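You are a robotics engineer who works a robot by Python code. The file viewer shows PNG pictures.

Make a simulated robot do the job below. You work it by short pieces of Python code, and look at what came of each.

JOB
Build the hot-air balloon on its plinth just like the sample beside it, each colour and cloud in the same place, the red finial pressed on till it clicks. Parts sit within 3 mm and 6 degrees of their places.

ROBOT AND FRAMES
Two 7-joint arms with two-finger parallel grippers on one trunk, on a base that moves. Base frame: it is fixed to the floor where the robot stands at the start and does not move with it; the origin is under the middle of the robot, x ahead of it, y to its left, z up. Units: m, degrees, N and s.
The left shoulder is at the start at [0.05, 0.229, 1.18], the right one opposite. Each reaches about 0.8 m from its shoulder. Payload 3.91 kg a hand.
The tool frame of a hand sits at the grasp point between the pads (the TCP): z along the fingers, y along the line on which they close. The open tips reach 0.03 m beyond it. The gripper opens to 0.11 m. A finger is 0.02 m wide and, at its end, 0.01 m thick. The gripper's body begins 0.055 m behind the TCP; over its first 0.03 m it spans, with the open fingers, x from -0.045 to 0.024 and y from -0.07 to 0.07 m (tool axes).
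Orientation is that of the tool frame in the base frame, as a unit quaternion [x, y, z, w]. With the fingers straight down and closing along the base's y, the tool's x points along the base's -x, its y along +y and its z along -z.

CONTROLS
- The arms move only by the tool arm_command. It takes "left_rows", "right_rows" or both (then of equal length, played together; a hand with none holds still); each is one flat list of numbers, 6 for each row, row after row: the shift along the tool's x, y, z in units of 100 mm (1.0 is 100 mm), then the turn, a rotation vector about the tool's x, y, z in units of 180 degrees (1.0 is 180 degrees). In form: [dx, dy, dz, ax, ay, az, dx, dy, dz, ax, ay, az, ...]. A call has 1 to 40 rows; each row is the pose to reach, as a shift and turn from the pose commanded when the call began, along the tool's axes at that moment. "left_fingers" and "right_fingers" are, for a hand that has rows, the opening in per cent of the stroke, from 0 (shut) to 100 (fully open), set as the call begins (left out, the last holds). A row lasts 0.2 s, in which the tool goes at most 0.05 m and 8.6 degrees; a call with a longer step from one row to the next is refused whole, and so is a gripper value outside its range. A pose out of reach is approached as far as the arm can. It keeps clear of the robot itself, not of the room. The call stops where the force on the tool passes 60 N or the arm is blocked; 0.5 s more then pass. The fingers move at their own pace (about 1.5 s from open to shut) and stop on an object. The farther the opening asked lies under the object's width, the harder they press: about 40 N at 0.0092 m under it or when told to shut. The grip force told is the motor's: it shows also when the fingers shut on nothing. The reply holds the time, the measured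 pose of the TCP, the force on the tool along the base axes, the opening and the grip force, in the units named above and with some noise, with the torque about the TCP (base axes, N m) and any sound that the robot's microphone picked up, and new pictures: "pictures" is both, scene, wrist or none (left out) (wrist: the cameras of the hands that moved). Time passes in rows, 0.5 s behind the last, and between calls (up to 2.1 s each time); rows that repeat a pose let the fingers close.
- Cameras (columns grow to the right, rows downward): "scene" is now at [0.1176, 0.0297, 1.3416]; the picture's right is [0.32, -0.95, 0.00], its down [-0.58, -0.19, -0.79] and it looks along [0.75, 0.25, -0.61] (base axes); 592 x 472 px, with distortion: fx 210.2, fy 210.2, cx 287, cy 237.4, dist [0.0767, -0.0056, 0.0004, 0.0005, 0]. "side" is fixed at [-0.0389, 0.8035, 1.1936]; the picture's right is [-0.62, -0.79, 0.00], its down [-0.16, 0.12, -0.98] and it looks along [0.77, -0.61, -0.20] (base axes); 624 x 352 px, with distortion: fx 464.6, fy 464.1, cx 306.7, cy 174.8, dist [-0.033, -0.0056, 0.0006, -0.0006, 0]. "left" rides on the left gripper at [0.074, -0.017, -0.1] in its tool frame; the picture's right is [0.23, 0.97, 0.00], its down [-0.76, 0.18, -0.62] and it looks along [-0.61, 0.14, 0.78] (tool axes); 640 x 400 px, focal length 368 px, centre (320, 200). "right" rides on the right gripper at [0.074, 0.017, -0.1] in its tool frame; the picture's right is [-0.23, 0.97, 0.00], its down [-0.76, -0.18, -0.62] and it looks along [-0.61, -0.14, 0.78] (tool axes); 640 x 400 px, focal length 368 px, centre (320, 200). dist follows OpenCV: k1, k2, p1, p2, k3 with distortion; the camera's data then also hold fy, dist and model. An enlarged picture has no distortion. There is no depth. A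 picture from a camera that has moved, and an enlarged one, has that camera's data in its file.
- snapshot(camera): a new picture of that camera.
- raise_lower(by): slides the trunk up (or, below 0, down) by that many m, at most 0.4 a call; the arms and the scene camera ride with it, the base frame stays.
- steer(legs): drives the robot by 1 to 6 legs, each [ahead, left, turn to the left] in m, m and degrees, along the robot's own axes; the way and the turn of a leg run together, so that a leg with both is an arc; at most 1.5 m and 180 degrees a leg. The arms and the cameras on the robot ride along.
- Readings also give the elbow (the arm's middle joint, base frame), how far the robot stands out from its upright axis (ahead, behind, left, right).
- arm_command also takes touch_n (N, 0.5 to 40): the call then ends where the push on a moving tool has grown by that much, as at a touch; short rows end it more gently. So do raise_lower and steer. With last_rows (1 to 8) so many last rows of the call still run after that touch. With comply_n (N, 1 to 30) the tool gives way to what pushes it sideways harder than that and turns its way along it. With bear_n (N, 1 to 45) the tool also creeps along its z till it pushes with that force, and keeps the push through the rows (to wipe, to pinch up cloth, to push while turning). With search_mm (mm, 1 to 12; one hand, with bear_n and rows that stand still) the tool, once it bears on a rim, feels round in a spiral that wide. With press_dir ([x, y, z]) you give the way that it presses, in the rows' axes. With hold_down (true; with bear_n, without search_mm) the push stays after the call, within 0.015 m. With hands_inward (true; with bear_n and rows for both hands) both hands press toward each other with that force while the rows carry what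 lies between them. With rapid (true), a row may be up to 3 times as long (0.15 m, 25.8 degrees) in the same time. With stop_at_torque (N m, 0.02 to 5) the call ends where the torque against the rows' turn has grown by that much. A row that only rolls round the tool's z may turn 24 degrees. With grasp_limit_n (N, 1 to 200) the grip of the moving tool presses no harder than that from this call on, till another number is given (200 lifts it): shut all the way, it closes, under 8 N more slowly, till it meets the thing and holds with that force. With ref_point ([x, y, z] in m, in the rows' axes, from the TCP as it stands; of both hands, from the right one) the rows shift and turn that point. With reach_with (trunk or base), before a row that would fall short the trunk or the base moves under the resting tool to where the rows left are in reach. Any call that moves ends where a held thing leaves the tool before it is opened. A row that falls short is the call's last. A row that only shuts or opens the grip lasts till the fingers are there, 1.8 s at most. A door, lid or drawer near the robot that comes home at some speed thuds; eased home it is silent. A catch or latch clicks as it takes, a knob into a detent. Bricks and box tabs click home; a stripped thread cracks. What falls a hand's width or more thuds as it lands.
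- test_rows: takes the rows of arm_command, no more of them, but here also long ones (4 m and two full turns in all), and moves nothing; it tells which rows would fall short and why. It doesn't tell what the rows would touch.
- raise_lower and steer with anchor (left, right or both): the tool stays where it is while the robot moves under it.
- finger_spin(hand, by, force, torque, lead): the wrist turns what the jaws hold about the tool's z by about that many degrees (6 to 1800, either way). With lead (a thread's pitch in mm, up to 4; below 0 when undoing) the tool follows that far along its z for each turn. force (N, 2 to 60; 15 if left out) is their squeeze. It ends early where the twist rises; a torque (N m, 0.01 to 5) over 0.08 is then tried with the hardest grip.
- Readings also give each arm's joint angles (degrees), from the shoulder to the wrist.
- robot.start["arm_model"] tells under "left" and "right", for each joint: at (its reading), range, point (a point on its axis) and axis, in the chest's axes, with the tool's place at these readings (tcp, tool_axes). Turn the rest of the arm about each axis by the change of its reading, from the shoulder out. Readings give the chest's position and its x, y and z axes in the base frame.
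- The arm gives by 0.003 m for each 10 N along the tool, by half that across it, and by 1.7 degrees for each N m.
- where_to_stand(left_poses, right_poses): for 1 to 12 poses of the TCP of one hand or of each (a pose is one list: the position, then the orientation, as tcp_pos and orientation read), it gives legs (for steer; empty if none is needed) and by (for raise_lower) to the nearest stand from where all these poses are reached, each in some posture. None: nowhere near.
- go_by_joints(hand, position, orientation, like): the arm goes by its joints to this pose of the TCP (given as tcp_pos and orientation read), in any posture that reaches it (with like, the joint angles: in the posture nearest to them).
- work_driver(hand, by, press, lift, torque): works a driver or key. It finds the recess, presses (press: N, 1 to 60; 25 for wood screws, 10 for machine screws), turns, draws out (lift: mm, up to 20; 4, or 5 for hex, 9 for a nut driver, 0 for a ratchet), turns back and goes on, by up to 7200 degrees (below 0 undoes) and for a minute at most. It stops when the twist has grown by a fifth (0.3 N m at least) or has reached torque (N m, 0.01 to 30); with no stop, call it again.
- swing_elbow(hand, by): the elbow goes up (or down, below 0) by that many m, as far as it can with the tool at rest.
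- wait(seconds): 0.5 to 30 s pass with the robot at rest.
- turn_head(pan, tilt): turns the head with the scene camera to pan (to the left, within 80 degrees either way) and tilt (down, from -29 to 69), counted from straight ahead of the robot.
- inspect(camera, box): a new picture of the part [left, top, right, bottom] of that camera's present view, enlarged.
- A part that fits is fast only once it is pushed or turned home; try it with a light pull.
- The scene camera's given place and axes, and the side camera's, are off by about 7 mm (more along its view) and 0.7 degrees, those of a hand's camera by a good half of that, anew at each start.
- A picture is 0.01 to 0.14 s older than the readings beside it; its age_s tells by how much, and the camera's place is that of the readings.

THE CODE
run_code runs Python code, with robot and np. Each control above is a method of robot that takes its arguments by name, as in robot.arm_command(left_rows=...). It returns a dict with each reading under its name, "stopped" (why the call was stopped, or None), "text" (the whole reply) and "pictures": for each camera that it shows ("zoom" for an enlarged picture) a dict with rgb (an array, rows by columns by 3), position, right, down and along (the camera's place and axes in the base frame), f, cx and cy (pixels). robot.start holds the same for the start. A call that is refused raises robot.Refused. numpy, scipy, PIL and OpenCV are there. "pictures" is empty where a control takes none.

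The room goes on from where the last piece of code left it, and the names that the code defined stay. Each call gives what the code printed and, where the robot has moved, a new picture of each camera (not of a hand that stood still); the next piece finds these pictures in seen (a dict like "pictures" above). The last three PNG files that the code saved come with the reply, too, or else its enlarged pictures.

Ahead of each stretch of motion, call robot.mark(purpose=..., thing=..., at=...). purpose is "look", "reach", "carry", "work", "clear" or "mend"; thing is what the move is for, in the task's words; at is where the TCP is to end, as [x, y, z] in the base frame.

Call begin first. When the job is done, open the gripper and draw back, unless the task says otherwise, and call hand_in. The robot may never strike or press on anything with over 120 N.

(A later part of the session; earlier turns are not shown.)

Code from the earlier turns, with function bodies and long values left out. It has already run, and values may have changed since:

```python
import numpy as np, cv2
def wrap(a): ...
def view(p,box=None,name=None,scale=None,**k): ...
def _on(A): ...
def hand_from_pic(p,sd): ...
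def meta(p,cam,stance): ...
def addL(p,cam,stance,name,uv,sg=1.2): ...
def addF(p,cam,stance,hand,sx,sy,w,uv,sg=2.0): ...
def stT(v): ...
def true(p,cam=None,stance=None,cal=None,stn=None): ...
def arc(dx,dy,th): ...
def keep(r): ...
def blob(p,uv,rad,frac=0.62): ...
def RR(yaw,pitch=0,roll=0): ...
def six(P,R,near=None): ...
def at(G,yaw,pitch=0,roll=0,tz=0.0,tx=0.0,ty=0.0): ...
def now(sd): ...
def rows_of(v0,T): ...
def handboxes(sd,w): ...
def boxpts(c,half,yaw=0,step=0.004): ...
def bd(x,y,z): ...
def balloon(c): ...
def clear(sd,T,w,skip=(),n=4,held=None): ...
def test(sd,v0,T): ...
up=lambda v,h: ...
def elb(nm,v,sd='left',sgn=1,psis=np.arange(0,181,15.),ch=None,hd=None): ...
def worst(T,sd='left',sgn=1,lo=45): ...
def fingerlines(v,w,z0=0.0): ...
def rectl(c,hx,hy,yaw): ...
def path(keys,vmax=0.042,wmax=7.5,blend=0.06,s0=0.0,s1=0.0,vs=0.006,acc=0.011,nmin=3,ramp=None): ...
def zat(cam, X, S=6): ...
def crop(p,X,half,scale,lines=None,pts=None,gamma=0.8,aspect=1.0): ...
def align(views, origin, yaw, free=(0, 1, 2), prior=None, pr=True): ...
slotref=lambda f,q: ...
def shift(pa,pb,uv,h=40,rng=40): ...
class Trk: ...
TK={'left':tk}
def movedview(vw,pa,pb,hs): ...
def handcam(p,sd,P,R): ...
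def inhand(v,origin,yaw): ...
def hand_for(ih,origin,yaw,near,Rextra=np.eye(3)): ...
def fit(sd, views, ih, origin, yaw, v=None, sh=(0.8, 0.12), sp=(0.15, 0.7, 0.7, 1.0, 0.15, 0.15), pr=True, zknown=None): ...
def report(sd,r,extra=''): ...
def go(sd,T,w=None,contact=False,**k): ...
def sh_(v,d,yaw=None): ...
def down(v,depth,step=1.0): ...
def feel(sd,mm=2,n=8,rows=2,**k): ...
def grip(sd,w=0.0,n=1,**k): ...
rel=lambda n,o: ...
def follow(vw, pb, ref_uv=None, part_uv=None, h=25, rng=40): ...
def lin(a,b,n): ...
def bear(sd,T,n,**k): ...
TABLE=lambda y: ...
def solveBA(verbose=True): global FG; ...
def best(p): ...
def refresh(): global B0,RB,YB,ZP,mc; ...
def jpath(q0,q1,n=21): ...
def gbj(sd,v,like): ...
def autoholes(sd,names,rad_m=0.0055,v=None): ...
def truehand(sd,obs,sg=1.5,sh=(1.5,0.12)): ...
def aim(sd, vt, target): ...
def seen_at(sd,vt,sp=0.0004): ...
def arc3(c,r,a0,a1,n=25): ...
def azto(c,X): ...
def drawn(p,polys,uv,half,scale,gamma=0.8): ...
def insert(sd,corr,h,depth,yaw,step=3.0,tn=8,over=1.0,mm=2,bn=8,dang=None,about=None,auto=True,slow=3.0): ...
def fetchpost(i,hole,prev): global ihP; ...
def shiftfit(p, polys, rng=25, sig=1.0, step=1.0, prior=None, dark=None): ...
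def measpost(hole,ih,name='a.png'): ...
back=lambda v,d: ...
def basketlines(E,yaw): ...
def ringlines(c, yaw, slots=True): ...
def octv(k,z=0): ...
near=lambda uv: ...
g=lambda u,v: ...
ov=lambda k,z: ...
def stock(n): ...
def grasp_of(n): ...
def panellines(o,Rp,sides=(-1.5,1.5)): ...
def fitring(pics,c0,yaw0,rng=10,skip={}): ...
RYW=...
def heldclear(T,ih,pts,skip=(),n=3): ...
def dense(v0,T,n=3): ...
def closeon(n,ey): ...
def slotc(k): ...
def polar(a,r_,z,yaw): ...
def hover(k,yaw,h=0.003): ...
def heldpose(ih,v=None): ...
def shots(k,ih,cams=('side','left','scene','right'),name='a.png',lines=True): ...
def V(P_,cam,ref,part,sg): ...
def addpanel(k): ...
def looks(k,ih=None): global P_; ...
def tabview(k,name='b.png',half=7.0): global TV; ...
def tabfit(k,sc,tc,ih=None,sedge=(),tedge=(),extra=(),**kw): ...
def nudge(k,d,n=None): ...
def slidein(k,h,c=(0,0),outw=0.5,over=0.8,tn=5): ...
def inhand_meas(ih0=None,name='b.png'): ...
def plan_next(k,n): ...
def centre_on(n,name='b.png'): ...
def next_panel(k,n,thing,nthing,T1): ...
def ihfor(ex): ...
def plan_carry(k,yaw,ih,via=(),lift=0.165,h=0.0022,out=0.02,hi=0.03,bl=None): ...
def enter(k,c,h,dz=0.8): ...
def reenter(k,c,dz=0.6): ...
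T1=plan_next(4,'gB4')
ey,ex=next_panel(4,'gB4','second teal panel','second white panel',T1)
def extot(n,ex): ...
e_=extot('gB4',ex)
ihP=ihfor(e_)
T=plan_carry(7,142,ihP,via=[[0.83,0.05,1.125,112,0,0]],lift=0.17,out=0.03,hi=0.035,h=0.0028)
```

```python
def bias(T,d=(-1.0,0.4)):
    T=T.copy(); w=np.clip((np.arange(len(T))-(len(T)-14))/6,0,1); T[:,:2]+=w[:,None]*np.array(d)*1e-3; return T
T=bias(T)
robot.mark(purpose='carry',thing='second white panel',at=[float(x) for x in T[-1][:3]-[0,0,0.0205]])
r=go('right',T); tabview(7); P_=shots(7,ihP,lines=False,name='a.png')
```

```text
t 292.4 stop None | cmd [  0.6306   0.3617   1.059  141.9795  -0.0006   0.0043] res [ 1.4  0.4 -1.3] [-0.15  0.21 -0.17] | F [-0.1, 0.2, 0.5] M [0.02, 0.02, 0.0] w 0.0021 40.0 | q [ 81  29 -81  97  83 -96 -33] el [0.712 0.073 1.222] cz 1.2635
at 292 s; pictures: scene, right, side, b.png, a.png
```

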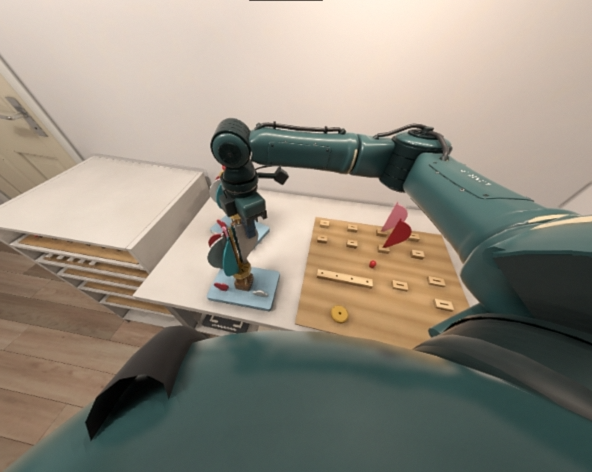

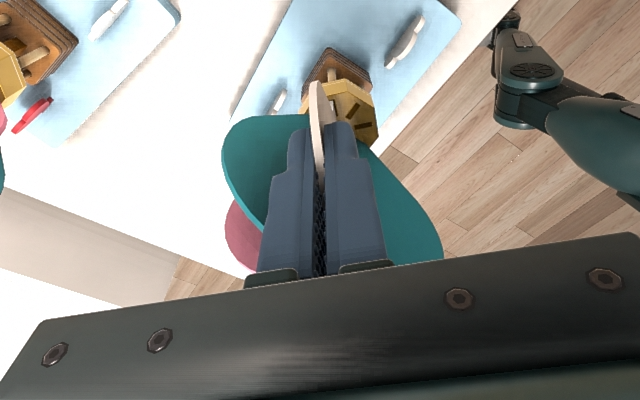

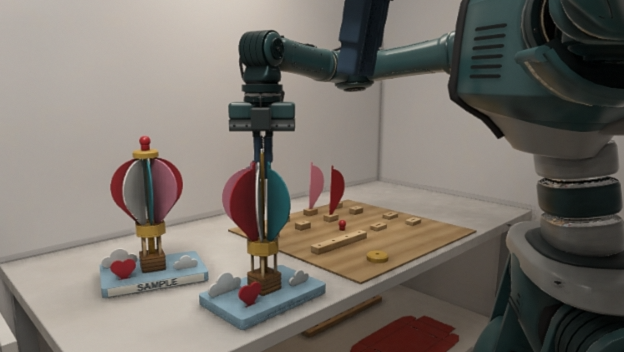

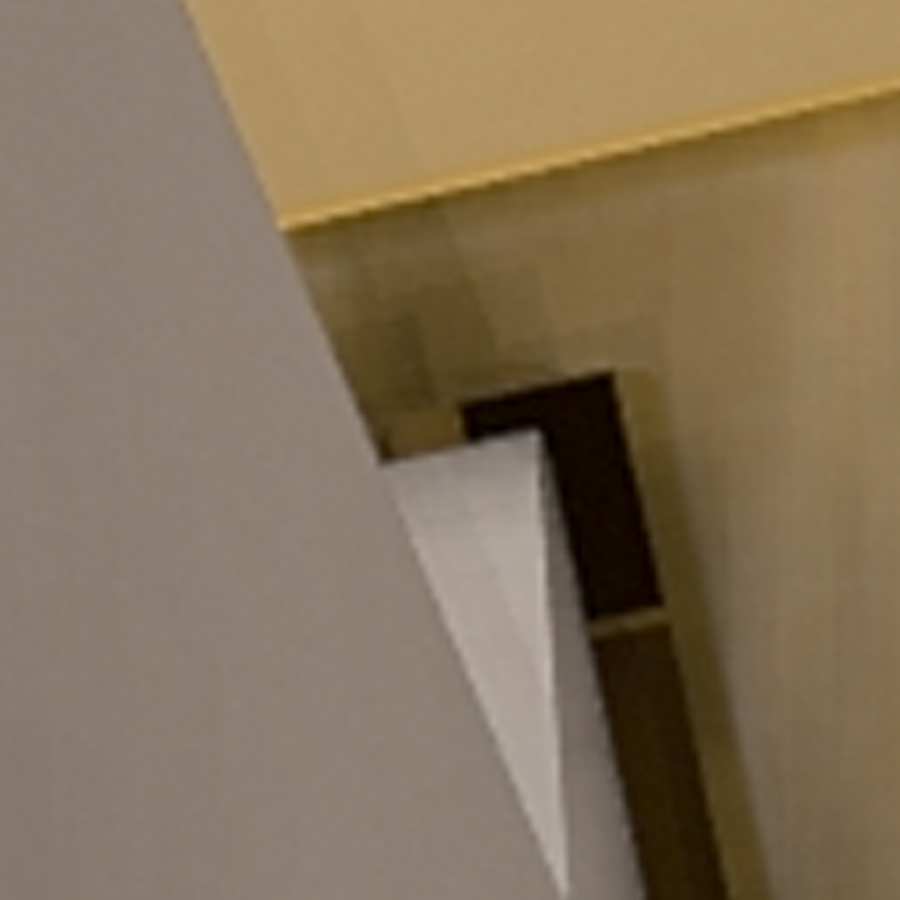

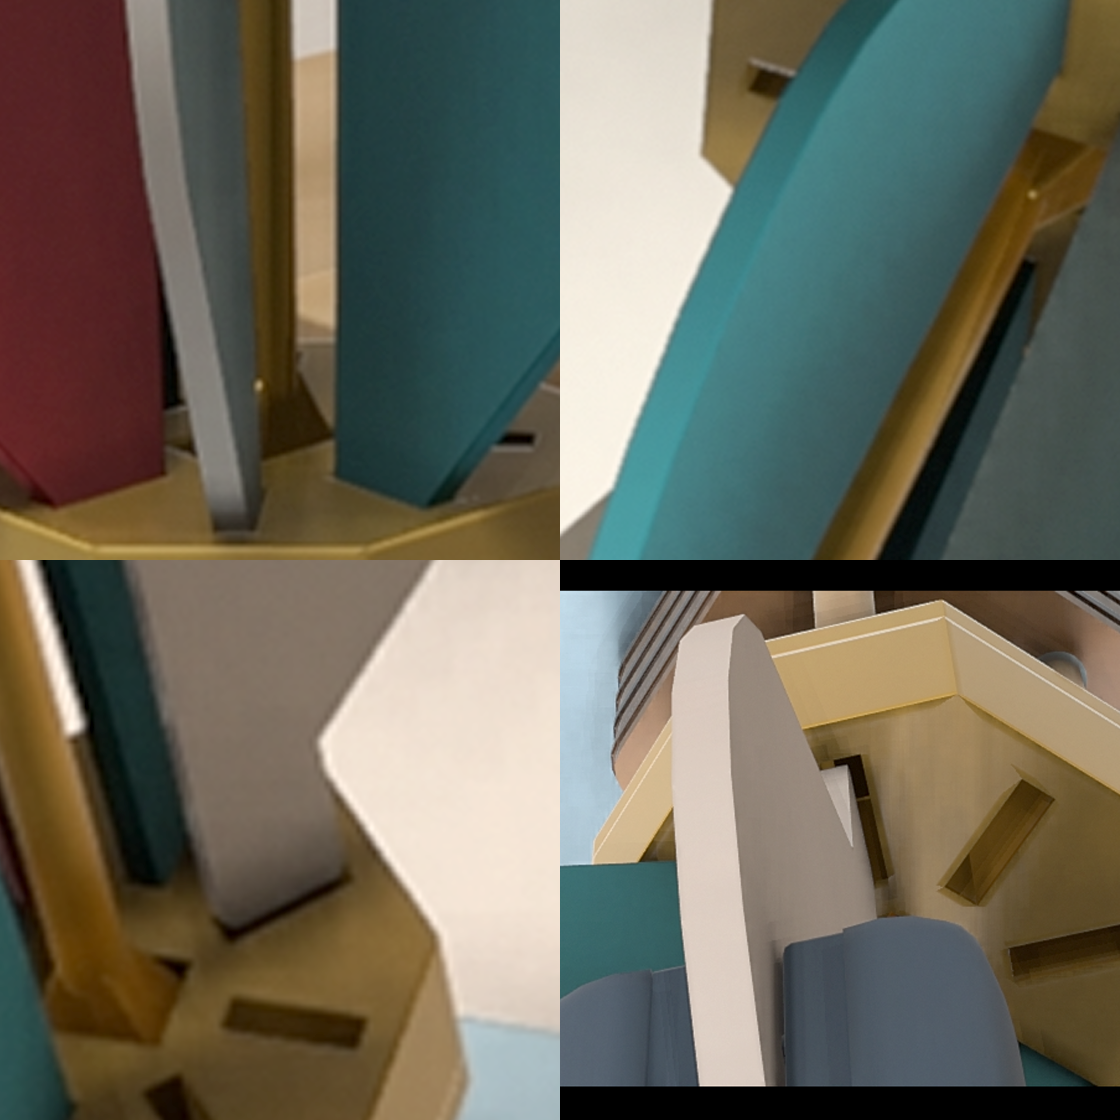

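```python
cv_=V(P_,'scene',[((-6,-1.75,0),(232,943)),((6,-1.75,0),(350,880))],[((4.5,-1.5,0),(341,872)),((-4.5,-1.5,0),(234,930)),((5.6,-1.5,18.2),(317,744))],1.0)
d,ih2,vt=tabfit(7,(613,371),(540,429),ih=ihP,sedge=[(727,895)],tedge=[(646,895)],extra=[cv_],sp=(0.5,0.3,0.5,0.3,0.5,0.5),sh=(1.5,0.12))
```

```text
offset [ 0.34  0.92  0.16  0.01 -0.08  0.09] +- [0.22 0.08 0.5  0.32 0.49 0.43] | rms 0.55 max 1.4 hand [ 1.66  0.01 -2.1  -0.   -0.03 -0.  ] part [-0.23 -0.08 -0.09  0.   -0.05  0.1 ]
at 292 s; pictures: none, as the robot has not moved
```

```python
v0=TK['right'].v(); L=[[0,0,1.2],[-0.3,-0.5,1.5],[-0.55,-0.88,1.2],[-0.55,-0.88,0.3],[-0.55,-0.88,-0.4],[-0.55,-0.88,-1.0]]
r=go('right',[sh_(v0,x,RYW+315) for x in L],touch_n=4,contact=True); tabview(7); P_=shots(7,ihP,lines=False,name='a.png')
```

```text
t 294.0 stop None | cmd [  0.6297   0.3613   1.058  141.9775   0.0021   0.0078] res [1.6 0.6 0.6] [-0.07  0.3  -0.16] | F [0.0, 0.3, -0.6] M [-0.02, -0.03, 0.01] w 0.0021 40.1 | q [ 80  29 -81  98  83 -96 -33] el [0.708 0.072 1.222] cz 1.2635
at 294 s; pictures: scene, side, b.png, a.png
```

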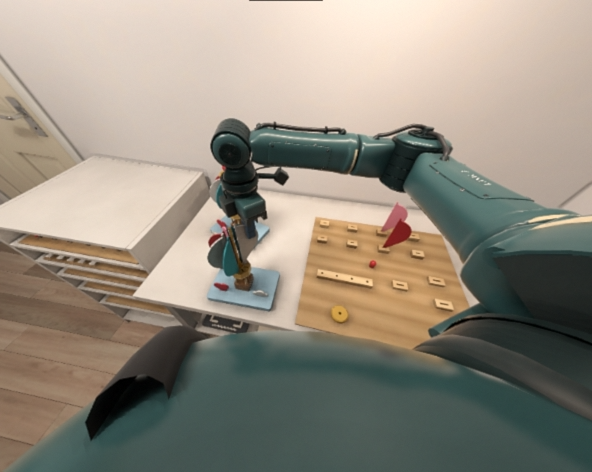

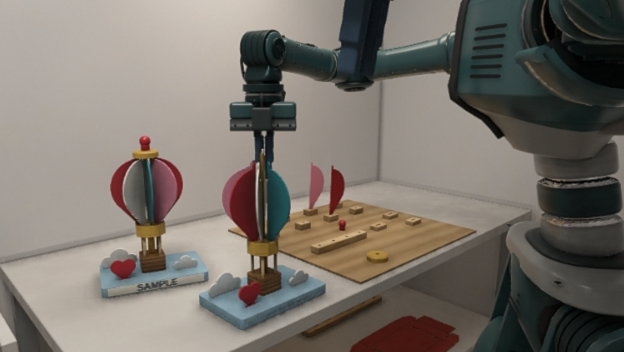

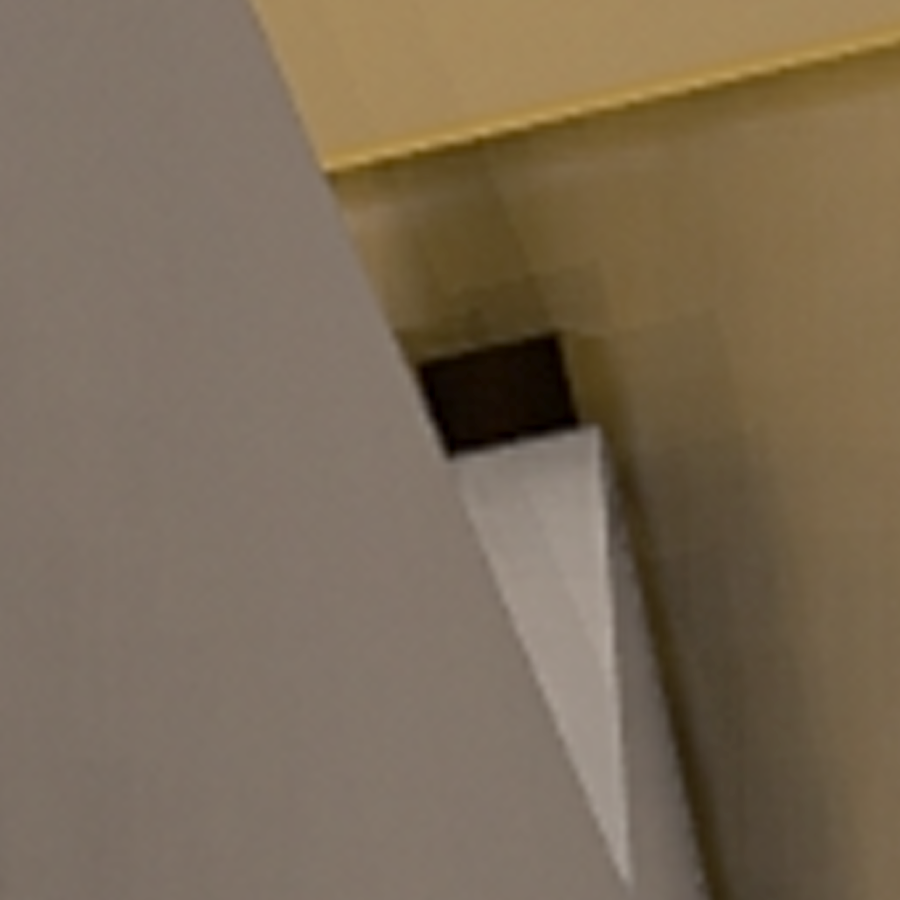

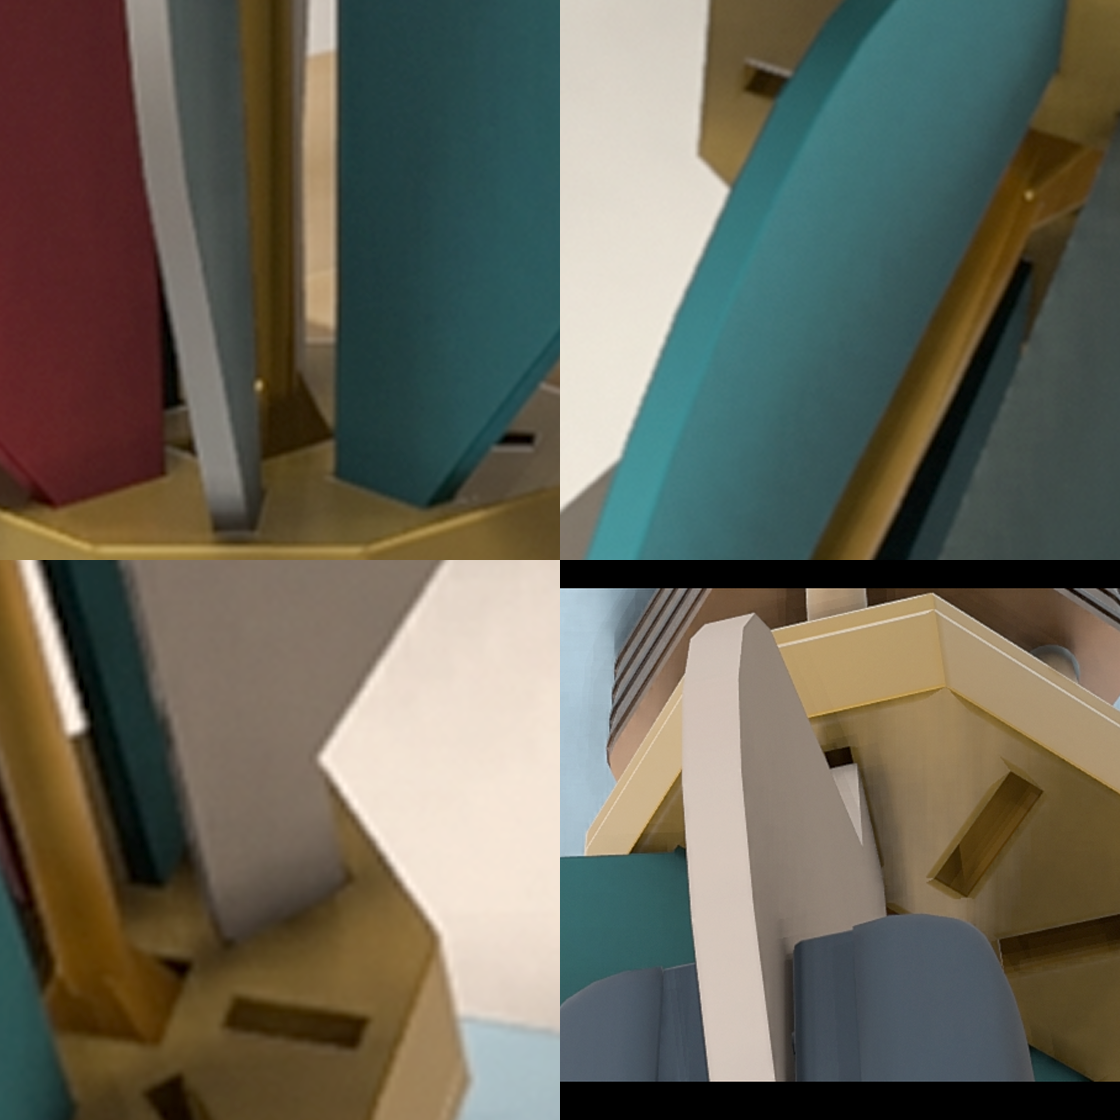

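```python
v0=TK['right'].v(); L=[[0,0,1.3],[0.3,0.35,1.7],[0.5,0.55,1.4],[0.5,0.55,0.5],[0.5,0.55,-0.2],[0.5,0.55,-0.9]]
r=go('right',[sh_(v0,x,RYW+315) for x in L],touch_n=4,contact=True); tabview(7); P_=shots(7,ihP,lines=False,name='a.png')
```

```text
t 295.5 stop None | cmd [  0.6305   0.3614   1.0571 141.9754   0.004    0.0107] res [ 1.2  0.8 -0.3] [-0.06  0.25 -0.17] | F [0.4, 0.5, 0.1] M [-0.03, -0.01, -0.01] w 0.0021 40.4 | q [ 80  29 -81  97  82 -96 -33] el [0.708 0.072 1.222] cz 1.2635
at 296 s; pictures: scene, side, b.png, a.png
```

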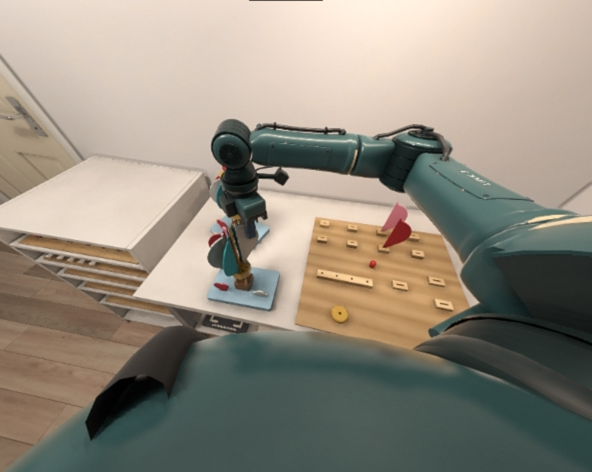

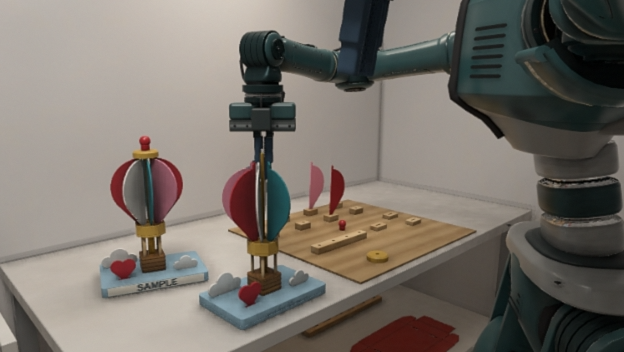

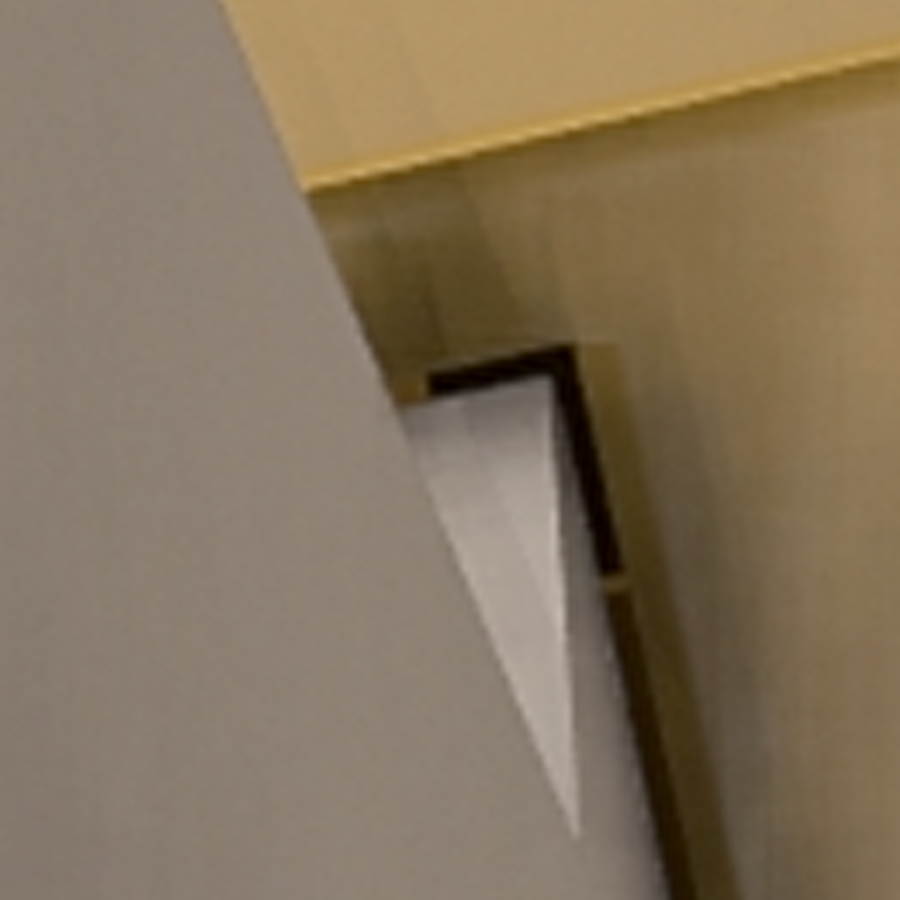

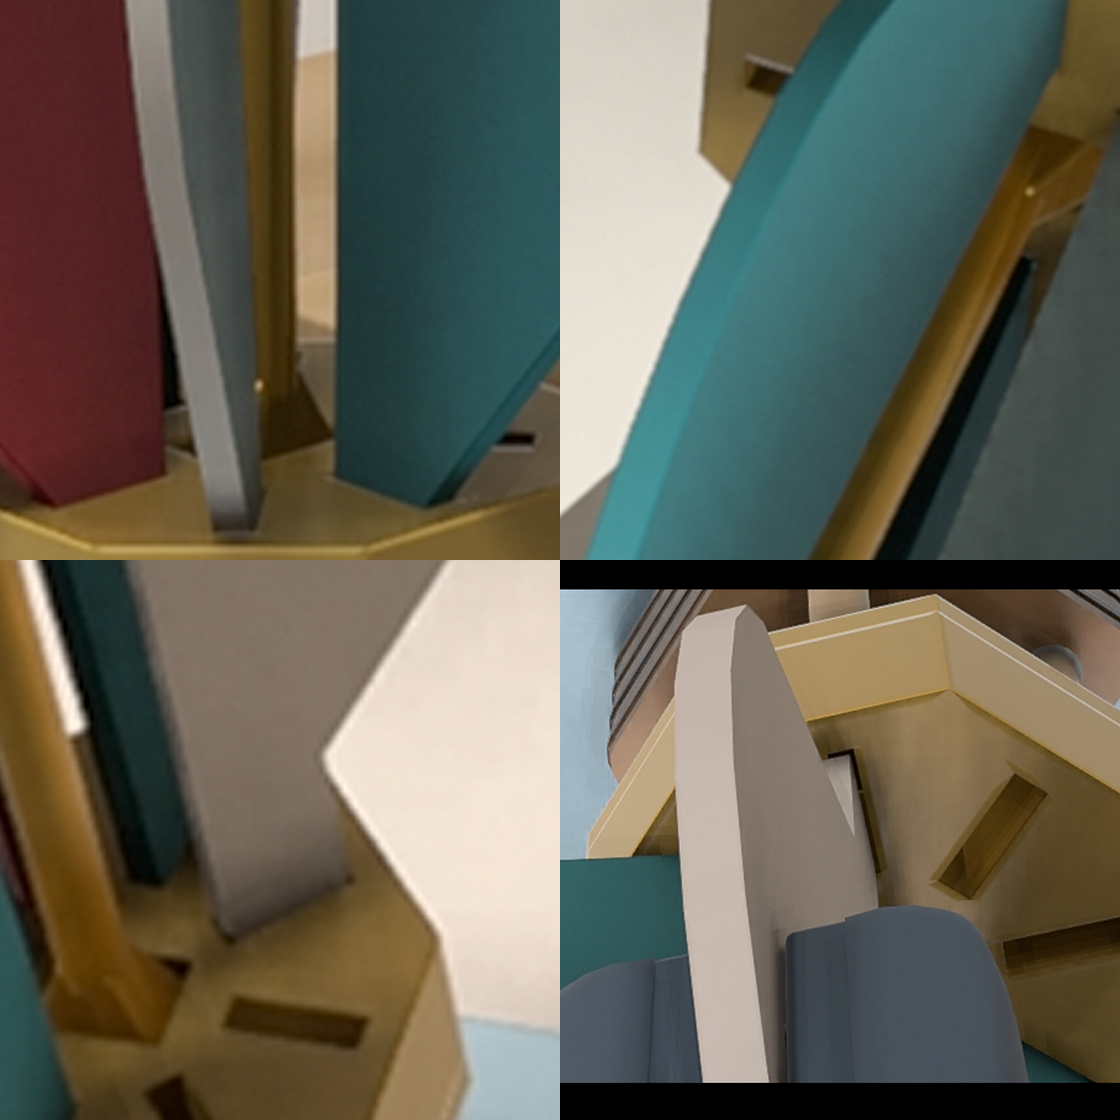

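```python
r=slidein(7,-0.3,(-0.25,0.0),outw=0.6,over=0.6); P_=shots(7,ihP,lines=False,name='a.png'); T1=plan_next(7,'gB3')
```

```text
t 297.4 stop None | cmd [  0.6308   0.3612   1.0388 141.9745   0.0064   0.0131] res [-0.1 -0.1  1.2] [-0.04  0.25 -0.1 ] | F [-0.4, 0.2, 0.9] M [0.01, 0.03, 0.0] w 0.0021 39.6 | q [ 79  29 -82  97  81 -94 -33] el [0.71  0.07  1.211] cz 1.2636
went 18.2 of 17.7
22 ['pan7-tip 5', 'gB3-tip 5', 'pan0-finger 6', 'mast-rail 24', 'pan1-tip 32', 'gF3-rail 39']
every row is in reach
at 297 s; pictures: scene, right, side, a.png
```

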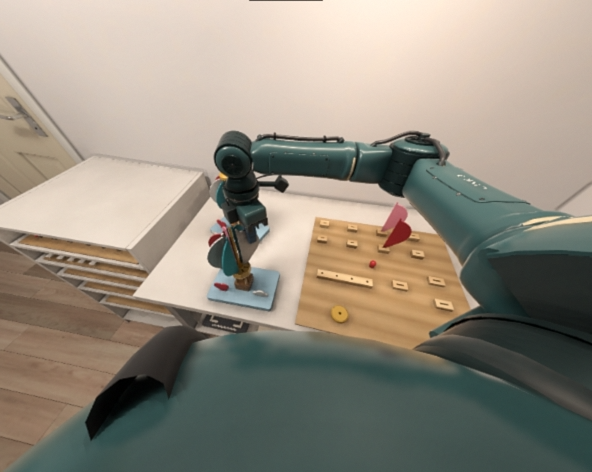

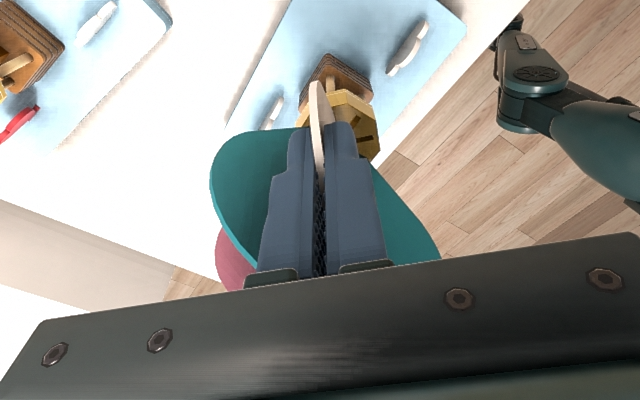

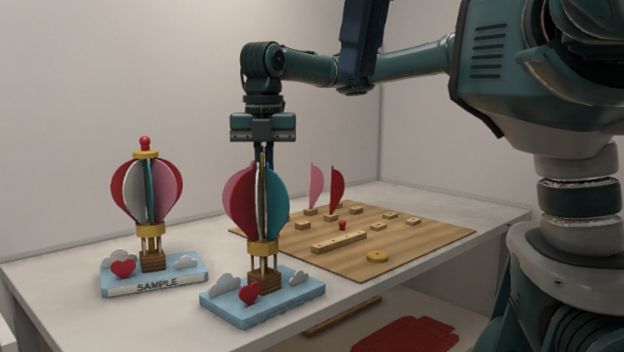

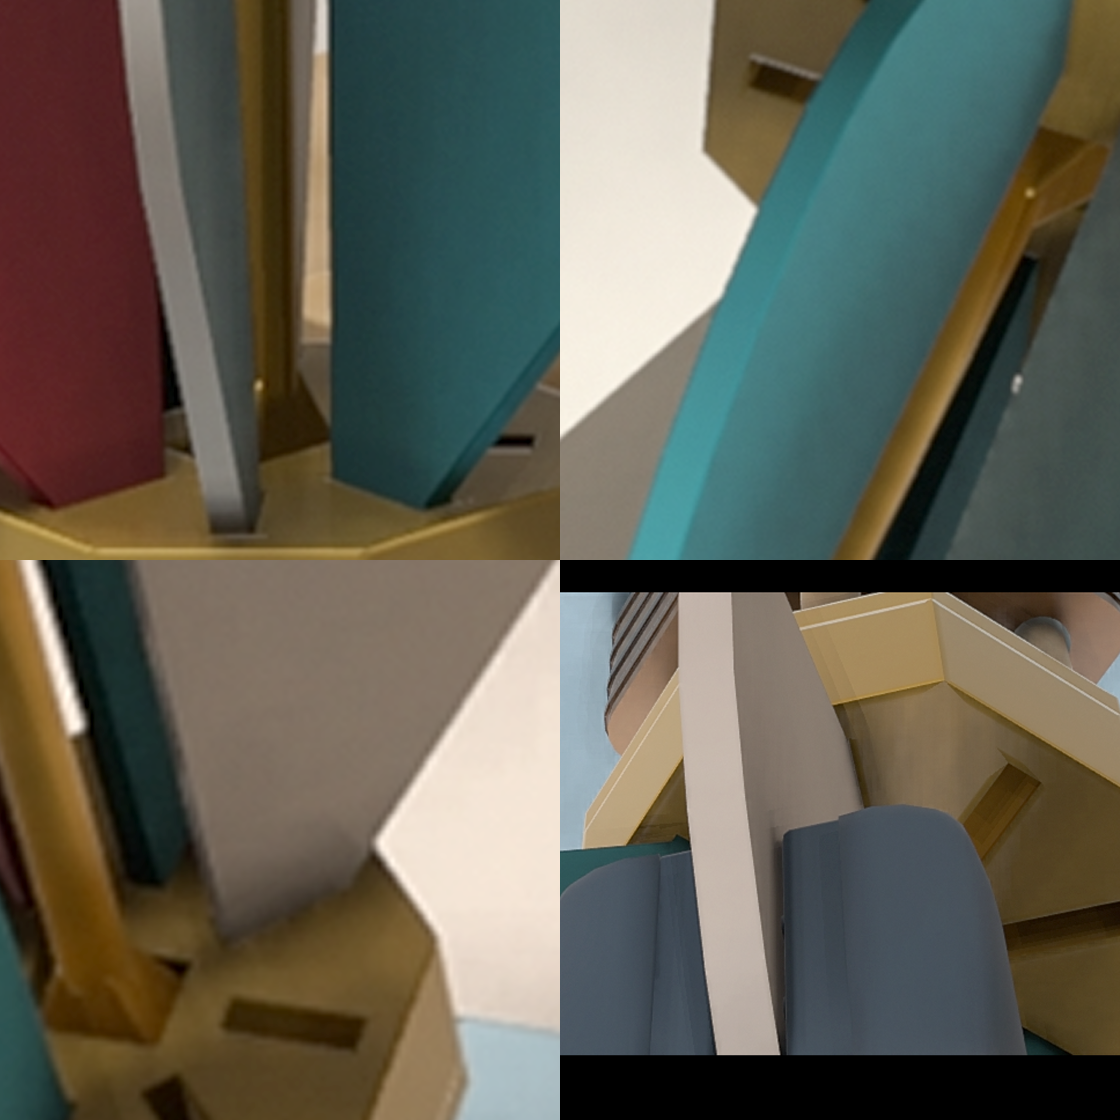

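```python
ey,ex=next_panel(7,'gB3','second white panel','second pink panel',T1); print(ey,ex,extot('gB3',ex))
```

```text
t 298.2 stop None | cmd [  0.6308   0.3612   1.0388 141.9745   0.0064   0.0131]  | F [0.4, -0.2, 0.1] M [0.0, 0.01, 0.0] w 0.0121 0.0 | q [ 79  29 -82  97  81 -94 -33] el [0.71  0.07  1.211] cz 1.2635
t 303.0 stop None | cmd [ 0.9526 -0.032   0.9514 95.2553  1.9968  0.0021] res [0.6 0.3 0.3] [-0.26  0.15  0.05] | F [0.5, 0.5, 0.8] M [-0.05, 0.0, -0.01] w 0.0121 0.1 | q [ 65  72 -79  58  92 -75 -68] el [ 0.69  -0.156  1.215] cz 1.2615
panel off: across 1.10, along 0.80 mm, q 0.97
1.1666610943163207 0.7974709893369265 0.7719561533528931
at 303 s; pictures: scene, right, side, c.png, b.png
```

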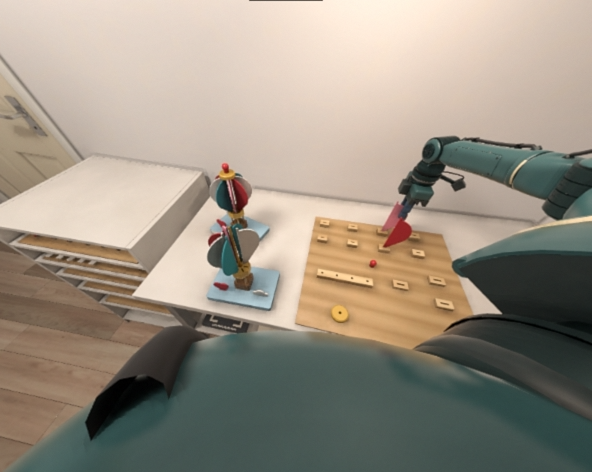

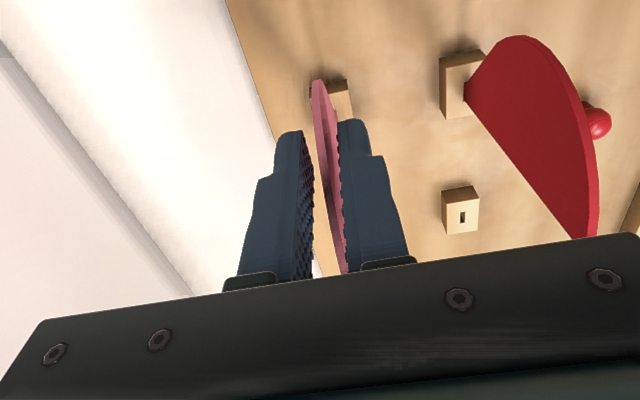

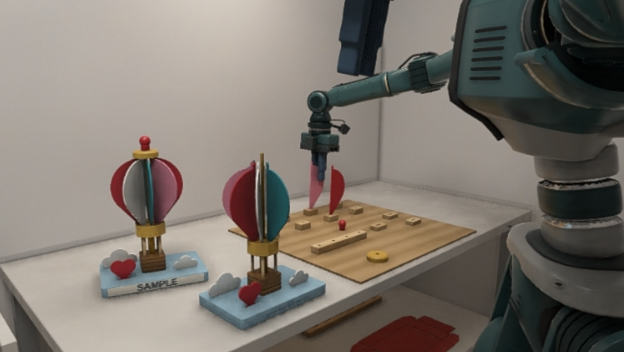

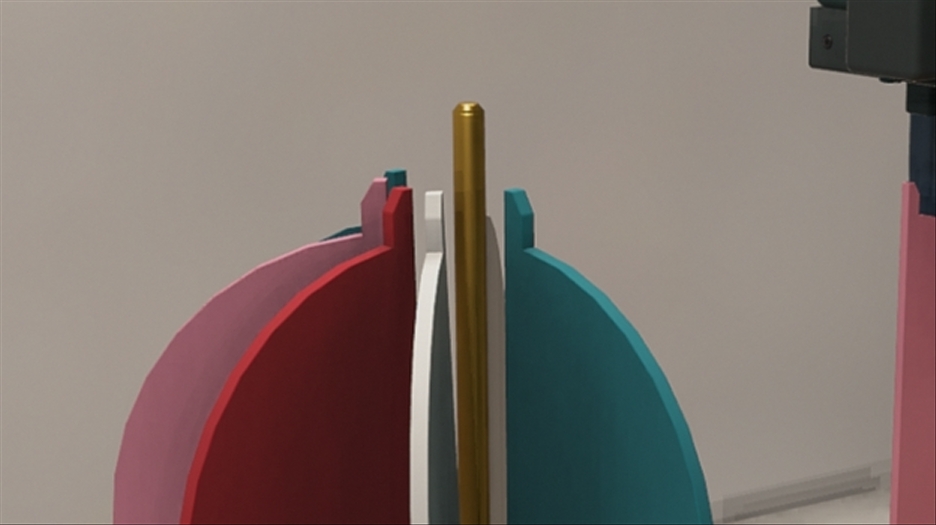

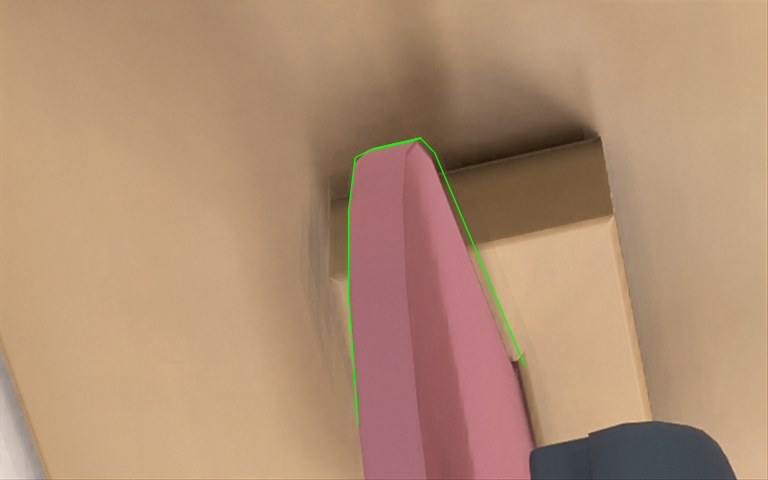

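```python
r=closeon('gB3',1.0); ihP=ihfor(0.6)
T=bias(plan_carry(5,52,ihP,via=[[0.78,0.10,1.125,78,0,0]],lift=0.175,out=0.035,hi=0.035,h=0.0035),(-1.3,0.4))
```

```text
t 303.9 stop None | cmd [ 0.9517 -0.032   0.9515 95.2565  1.9936  0.0034] res [-0.8  0.4  1. ] [-0.24  0.09  0.1 ] | F [0.6, 0.1, 0.7] M [0.01, -0.01, 0.0] w 0.002 40.0 | q [ 65  72 -79  58  92 -75 -68] el [ 0.685 -0.155  1.216] cz 1.2615
24 ['pan4-tip 14', 'mast-tip 31', 'pan3-finger 32', 'pan7-tip 32', 'gF3-rail 40'] 
 early ['hgB3 15', 'board 34', 'gF3 51', 'pan7 55', 'hgF3 68', 'hgB4 81'] 
 late ['ringP 5', 'pan4 6', 'mast 7', 'pan7 14', 'pan3 14', 'pan2 20']
every row is in reach
at 304 s; pictures: scene, right, side
```

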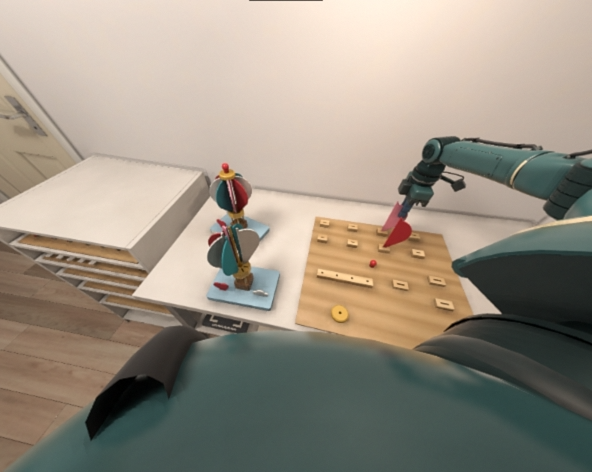

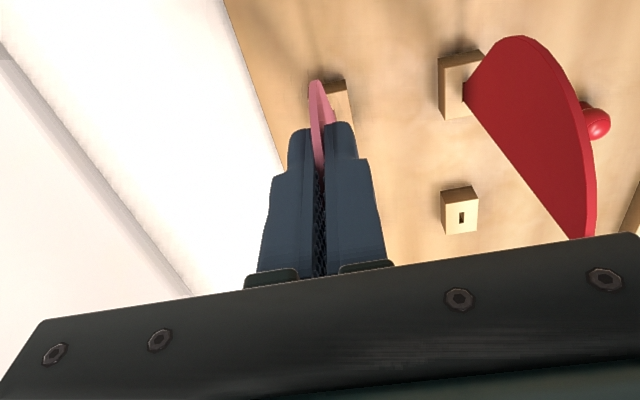

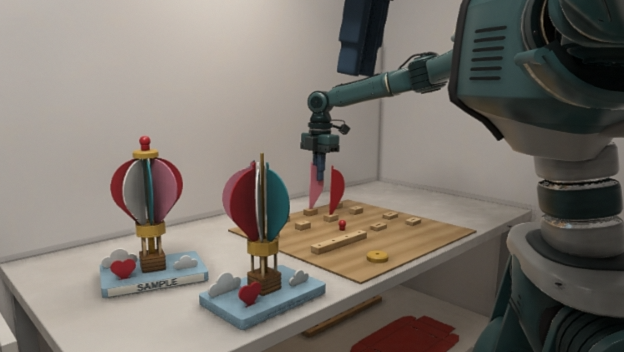

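```python
robot.mark(purpose='carry',thing='second pink panel',at=[float(x) for x in T[-1][:3]-[0,0,0.0205]])
r=go('right',T); tabview(5); P_=shots(5,ihP,lines=False,name='a.png')
```

```text
t 309.0 stop None | cmd [ 0.5679  0.3543  1.0601 51.9821  0.0013 -0.0016] res [1.5 0.4 0.2] [ 0.01 -0.21  0.05] | F [0.0, -0.5, 0.9] M [0.01, -0.02, 0.04] w 0.002 39.6 | q [ 80  26 -82 106  83 -96  69] el [0.709 0.091 1.223] cz 1.2633
at 309 s; pictures: scene, right, side, b.png, a.png
```

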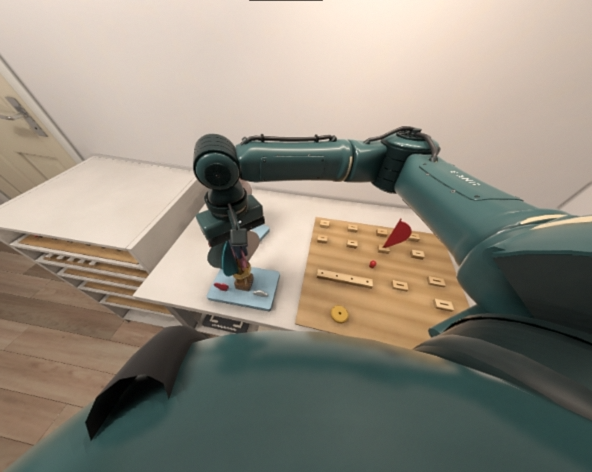

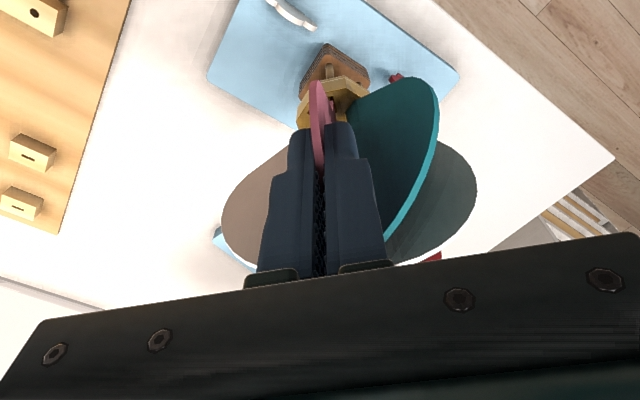

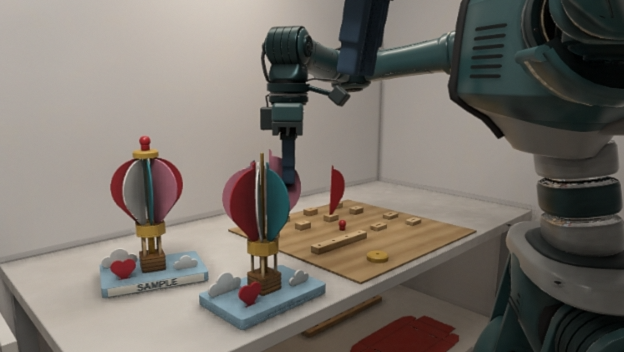

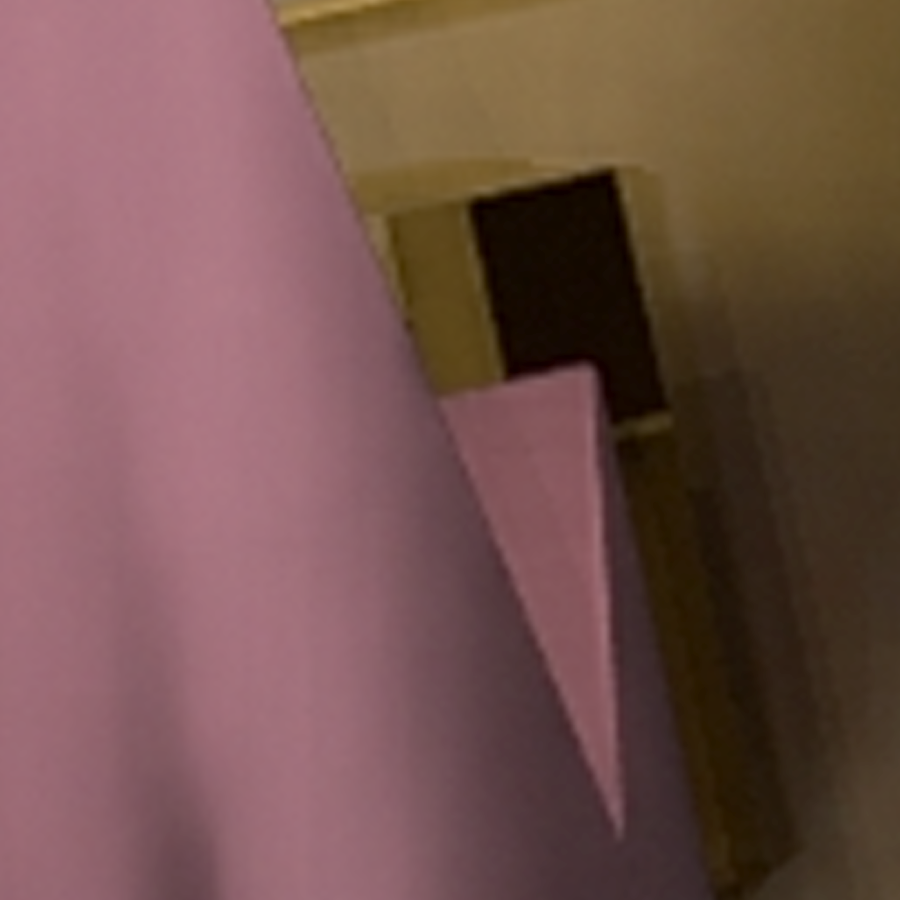

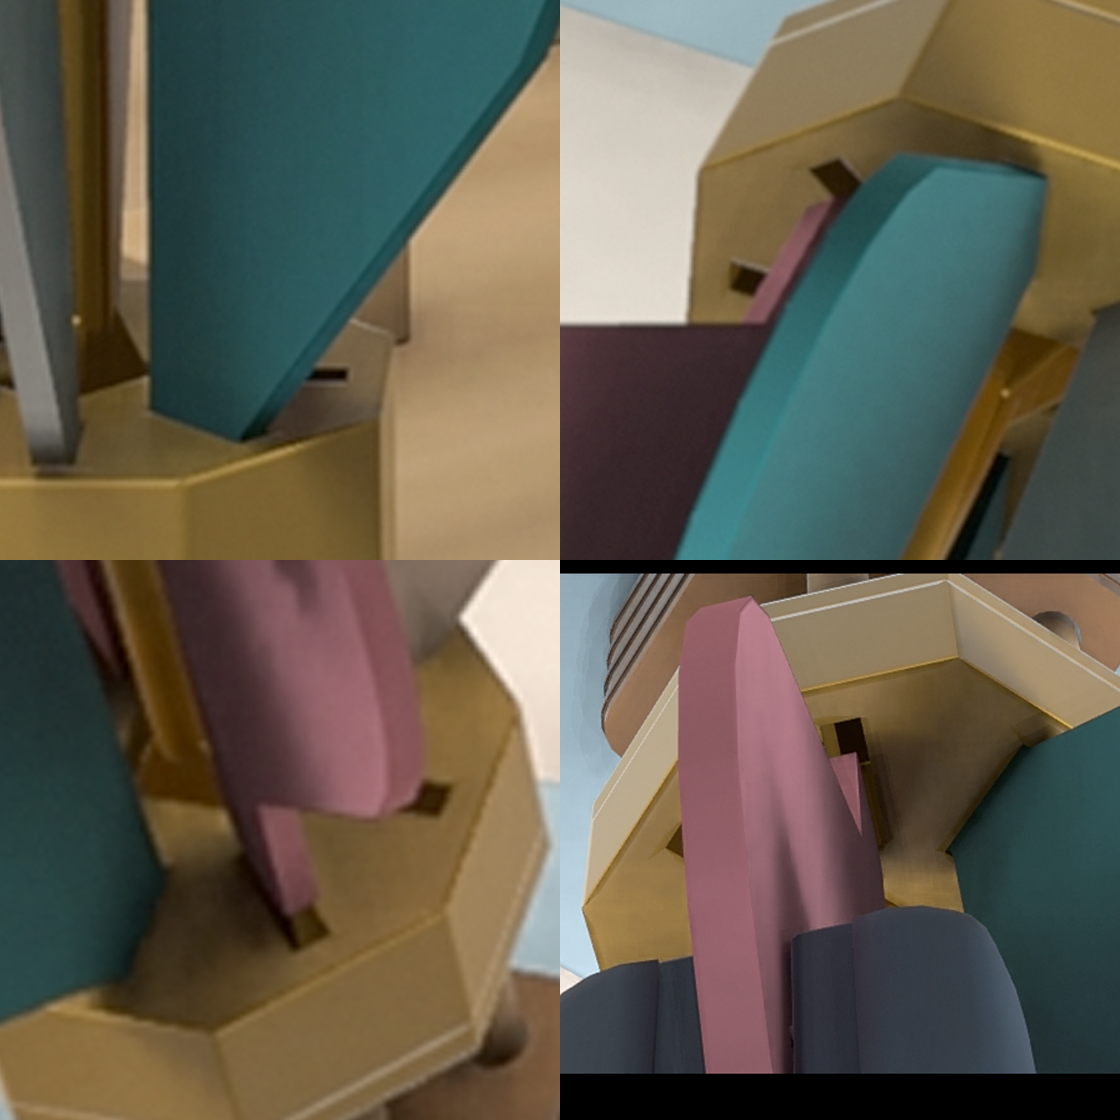

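```python
lv=V(P_,'left',[((6,-1.75,0),(841,157)),((6,1.75,0),(809,169))],[((5.5,1.5,1),(806,209)),((5.5,-1.5,1),(835,200))],1.5)
cv_=V(P_,'scene',[((6,-1.75,0),(295,951)),((6,1.75,0),(330,934))],[((5.5,-1.5,1),(287,914)),((5.5,1.5,1),(317,900)),((5.6,-1.5,18.2),(262,806))],1.0)
d,ih2,vt=tabfit(5,(615,168),(595,362),ih=ihP,sedge=[(669,412)],tedge=[(712,895)],extra=[cv_,lv],sp=(0.5,0.3,0.5,0.3,0.5,0.5),sh=(1.5,0.12))
```

```text
offset [-1.    0.47  2.45 -0.    0.17 -0.04] +- [0.22 0.08 0.47 0.32 0.5  0.42] | rms 0.35 max 1.4 hand [ 2.08  0.03 -0.89  0.01 -0.03 -0.01] part [-0.06 -0.06 -0.15 -0.02  0.15 -0.03]
at 309 s; pictures: none, as the robot has not moved
```

```python
v0=TK['right'].v(); c=np.array([0.95,-0.85]); L=[np.r_[c*0.6,-0.5],np.r_[c,-1.1],np.r_[c,-1.7],np.r_[c,-2.3],np.r_[c,-2.9],np.r_[c,-3.4]]
r=go('right',[sh_(v0,x,RYW+225) for x in L],touch_n=4,contact=True); tabview(5); P_=shots(5,ihP,lines=False,name='a.png')
```

```text
t 310.6 stop None | cmd [ 0.5667  0.354   1.0567 51.9819  0.0033 -0.0029] res [1.2 0.  0.1] [ 0.06 -0.18  0.02] | F [-0.1, -0.1, -0.2] M [0.04, -0.01, -0.01] w 0.002 39.7 | q [ 80  26 -82 107  82 -96  70] el [0.707 0.088 1.218] cz 1.2632
at 311 s; pictures: scene, side, b.png, a.png
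```

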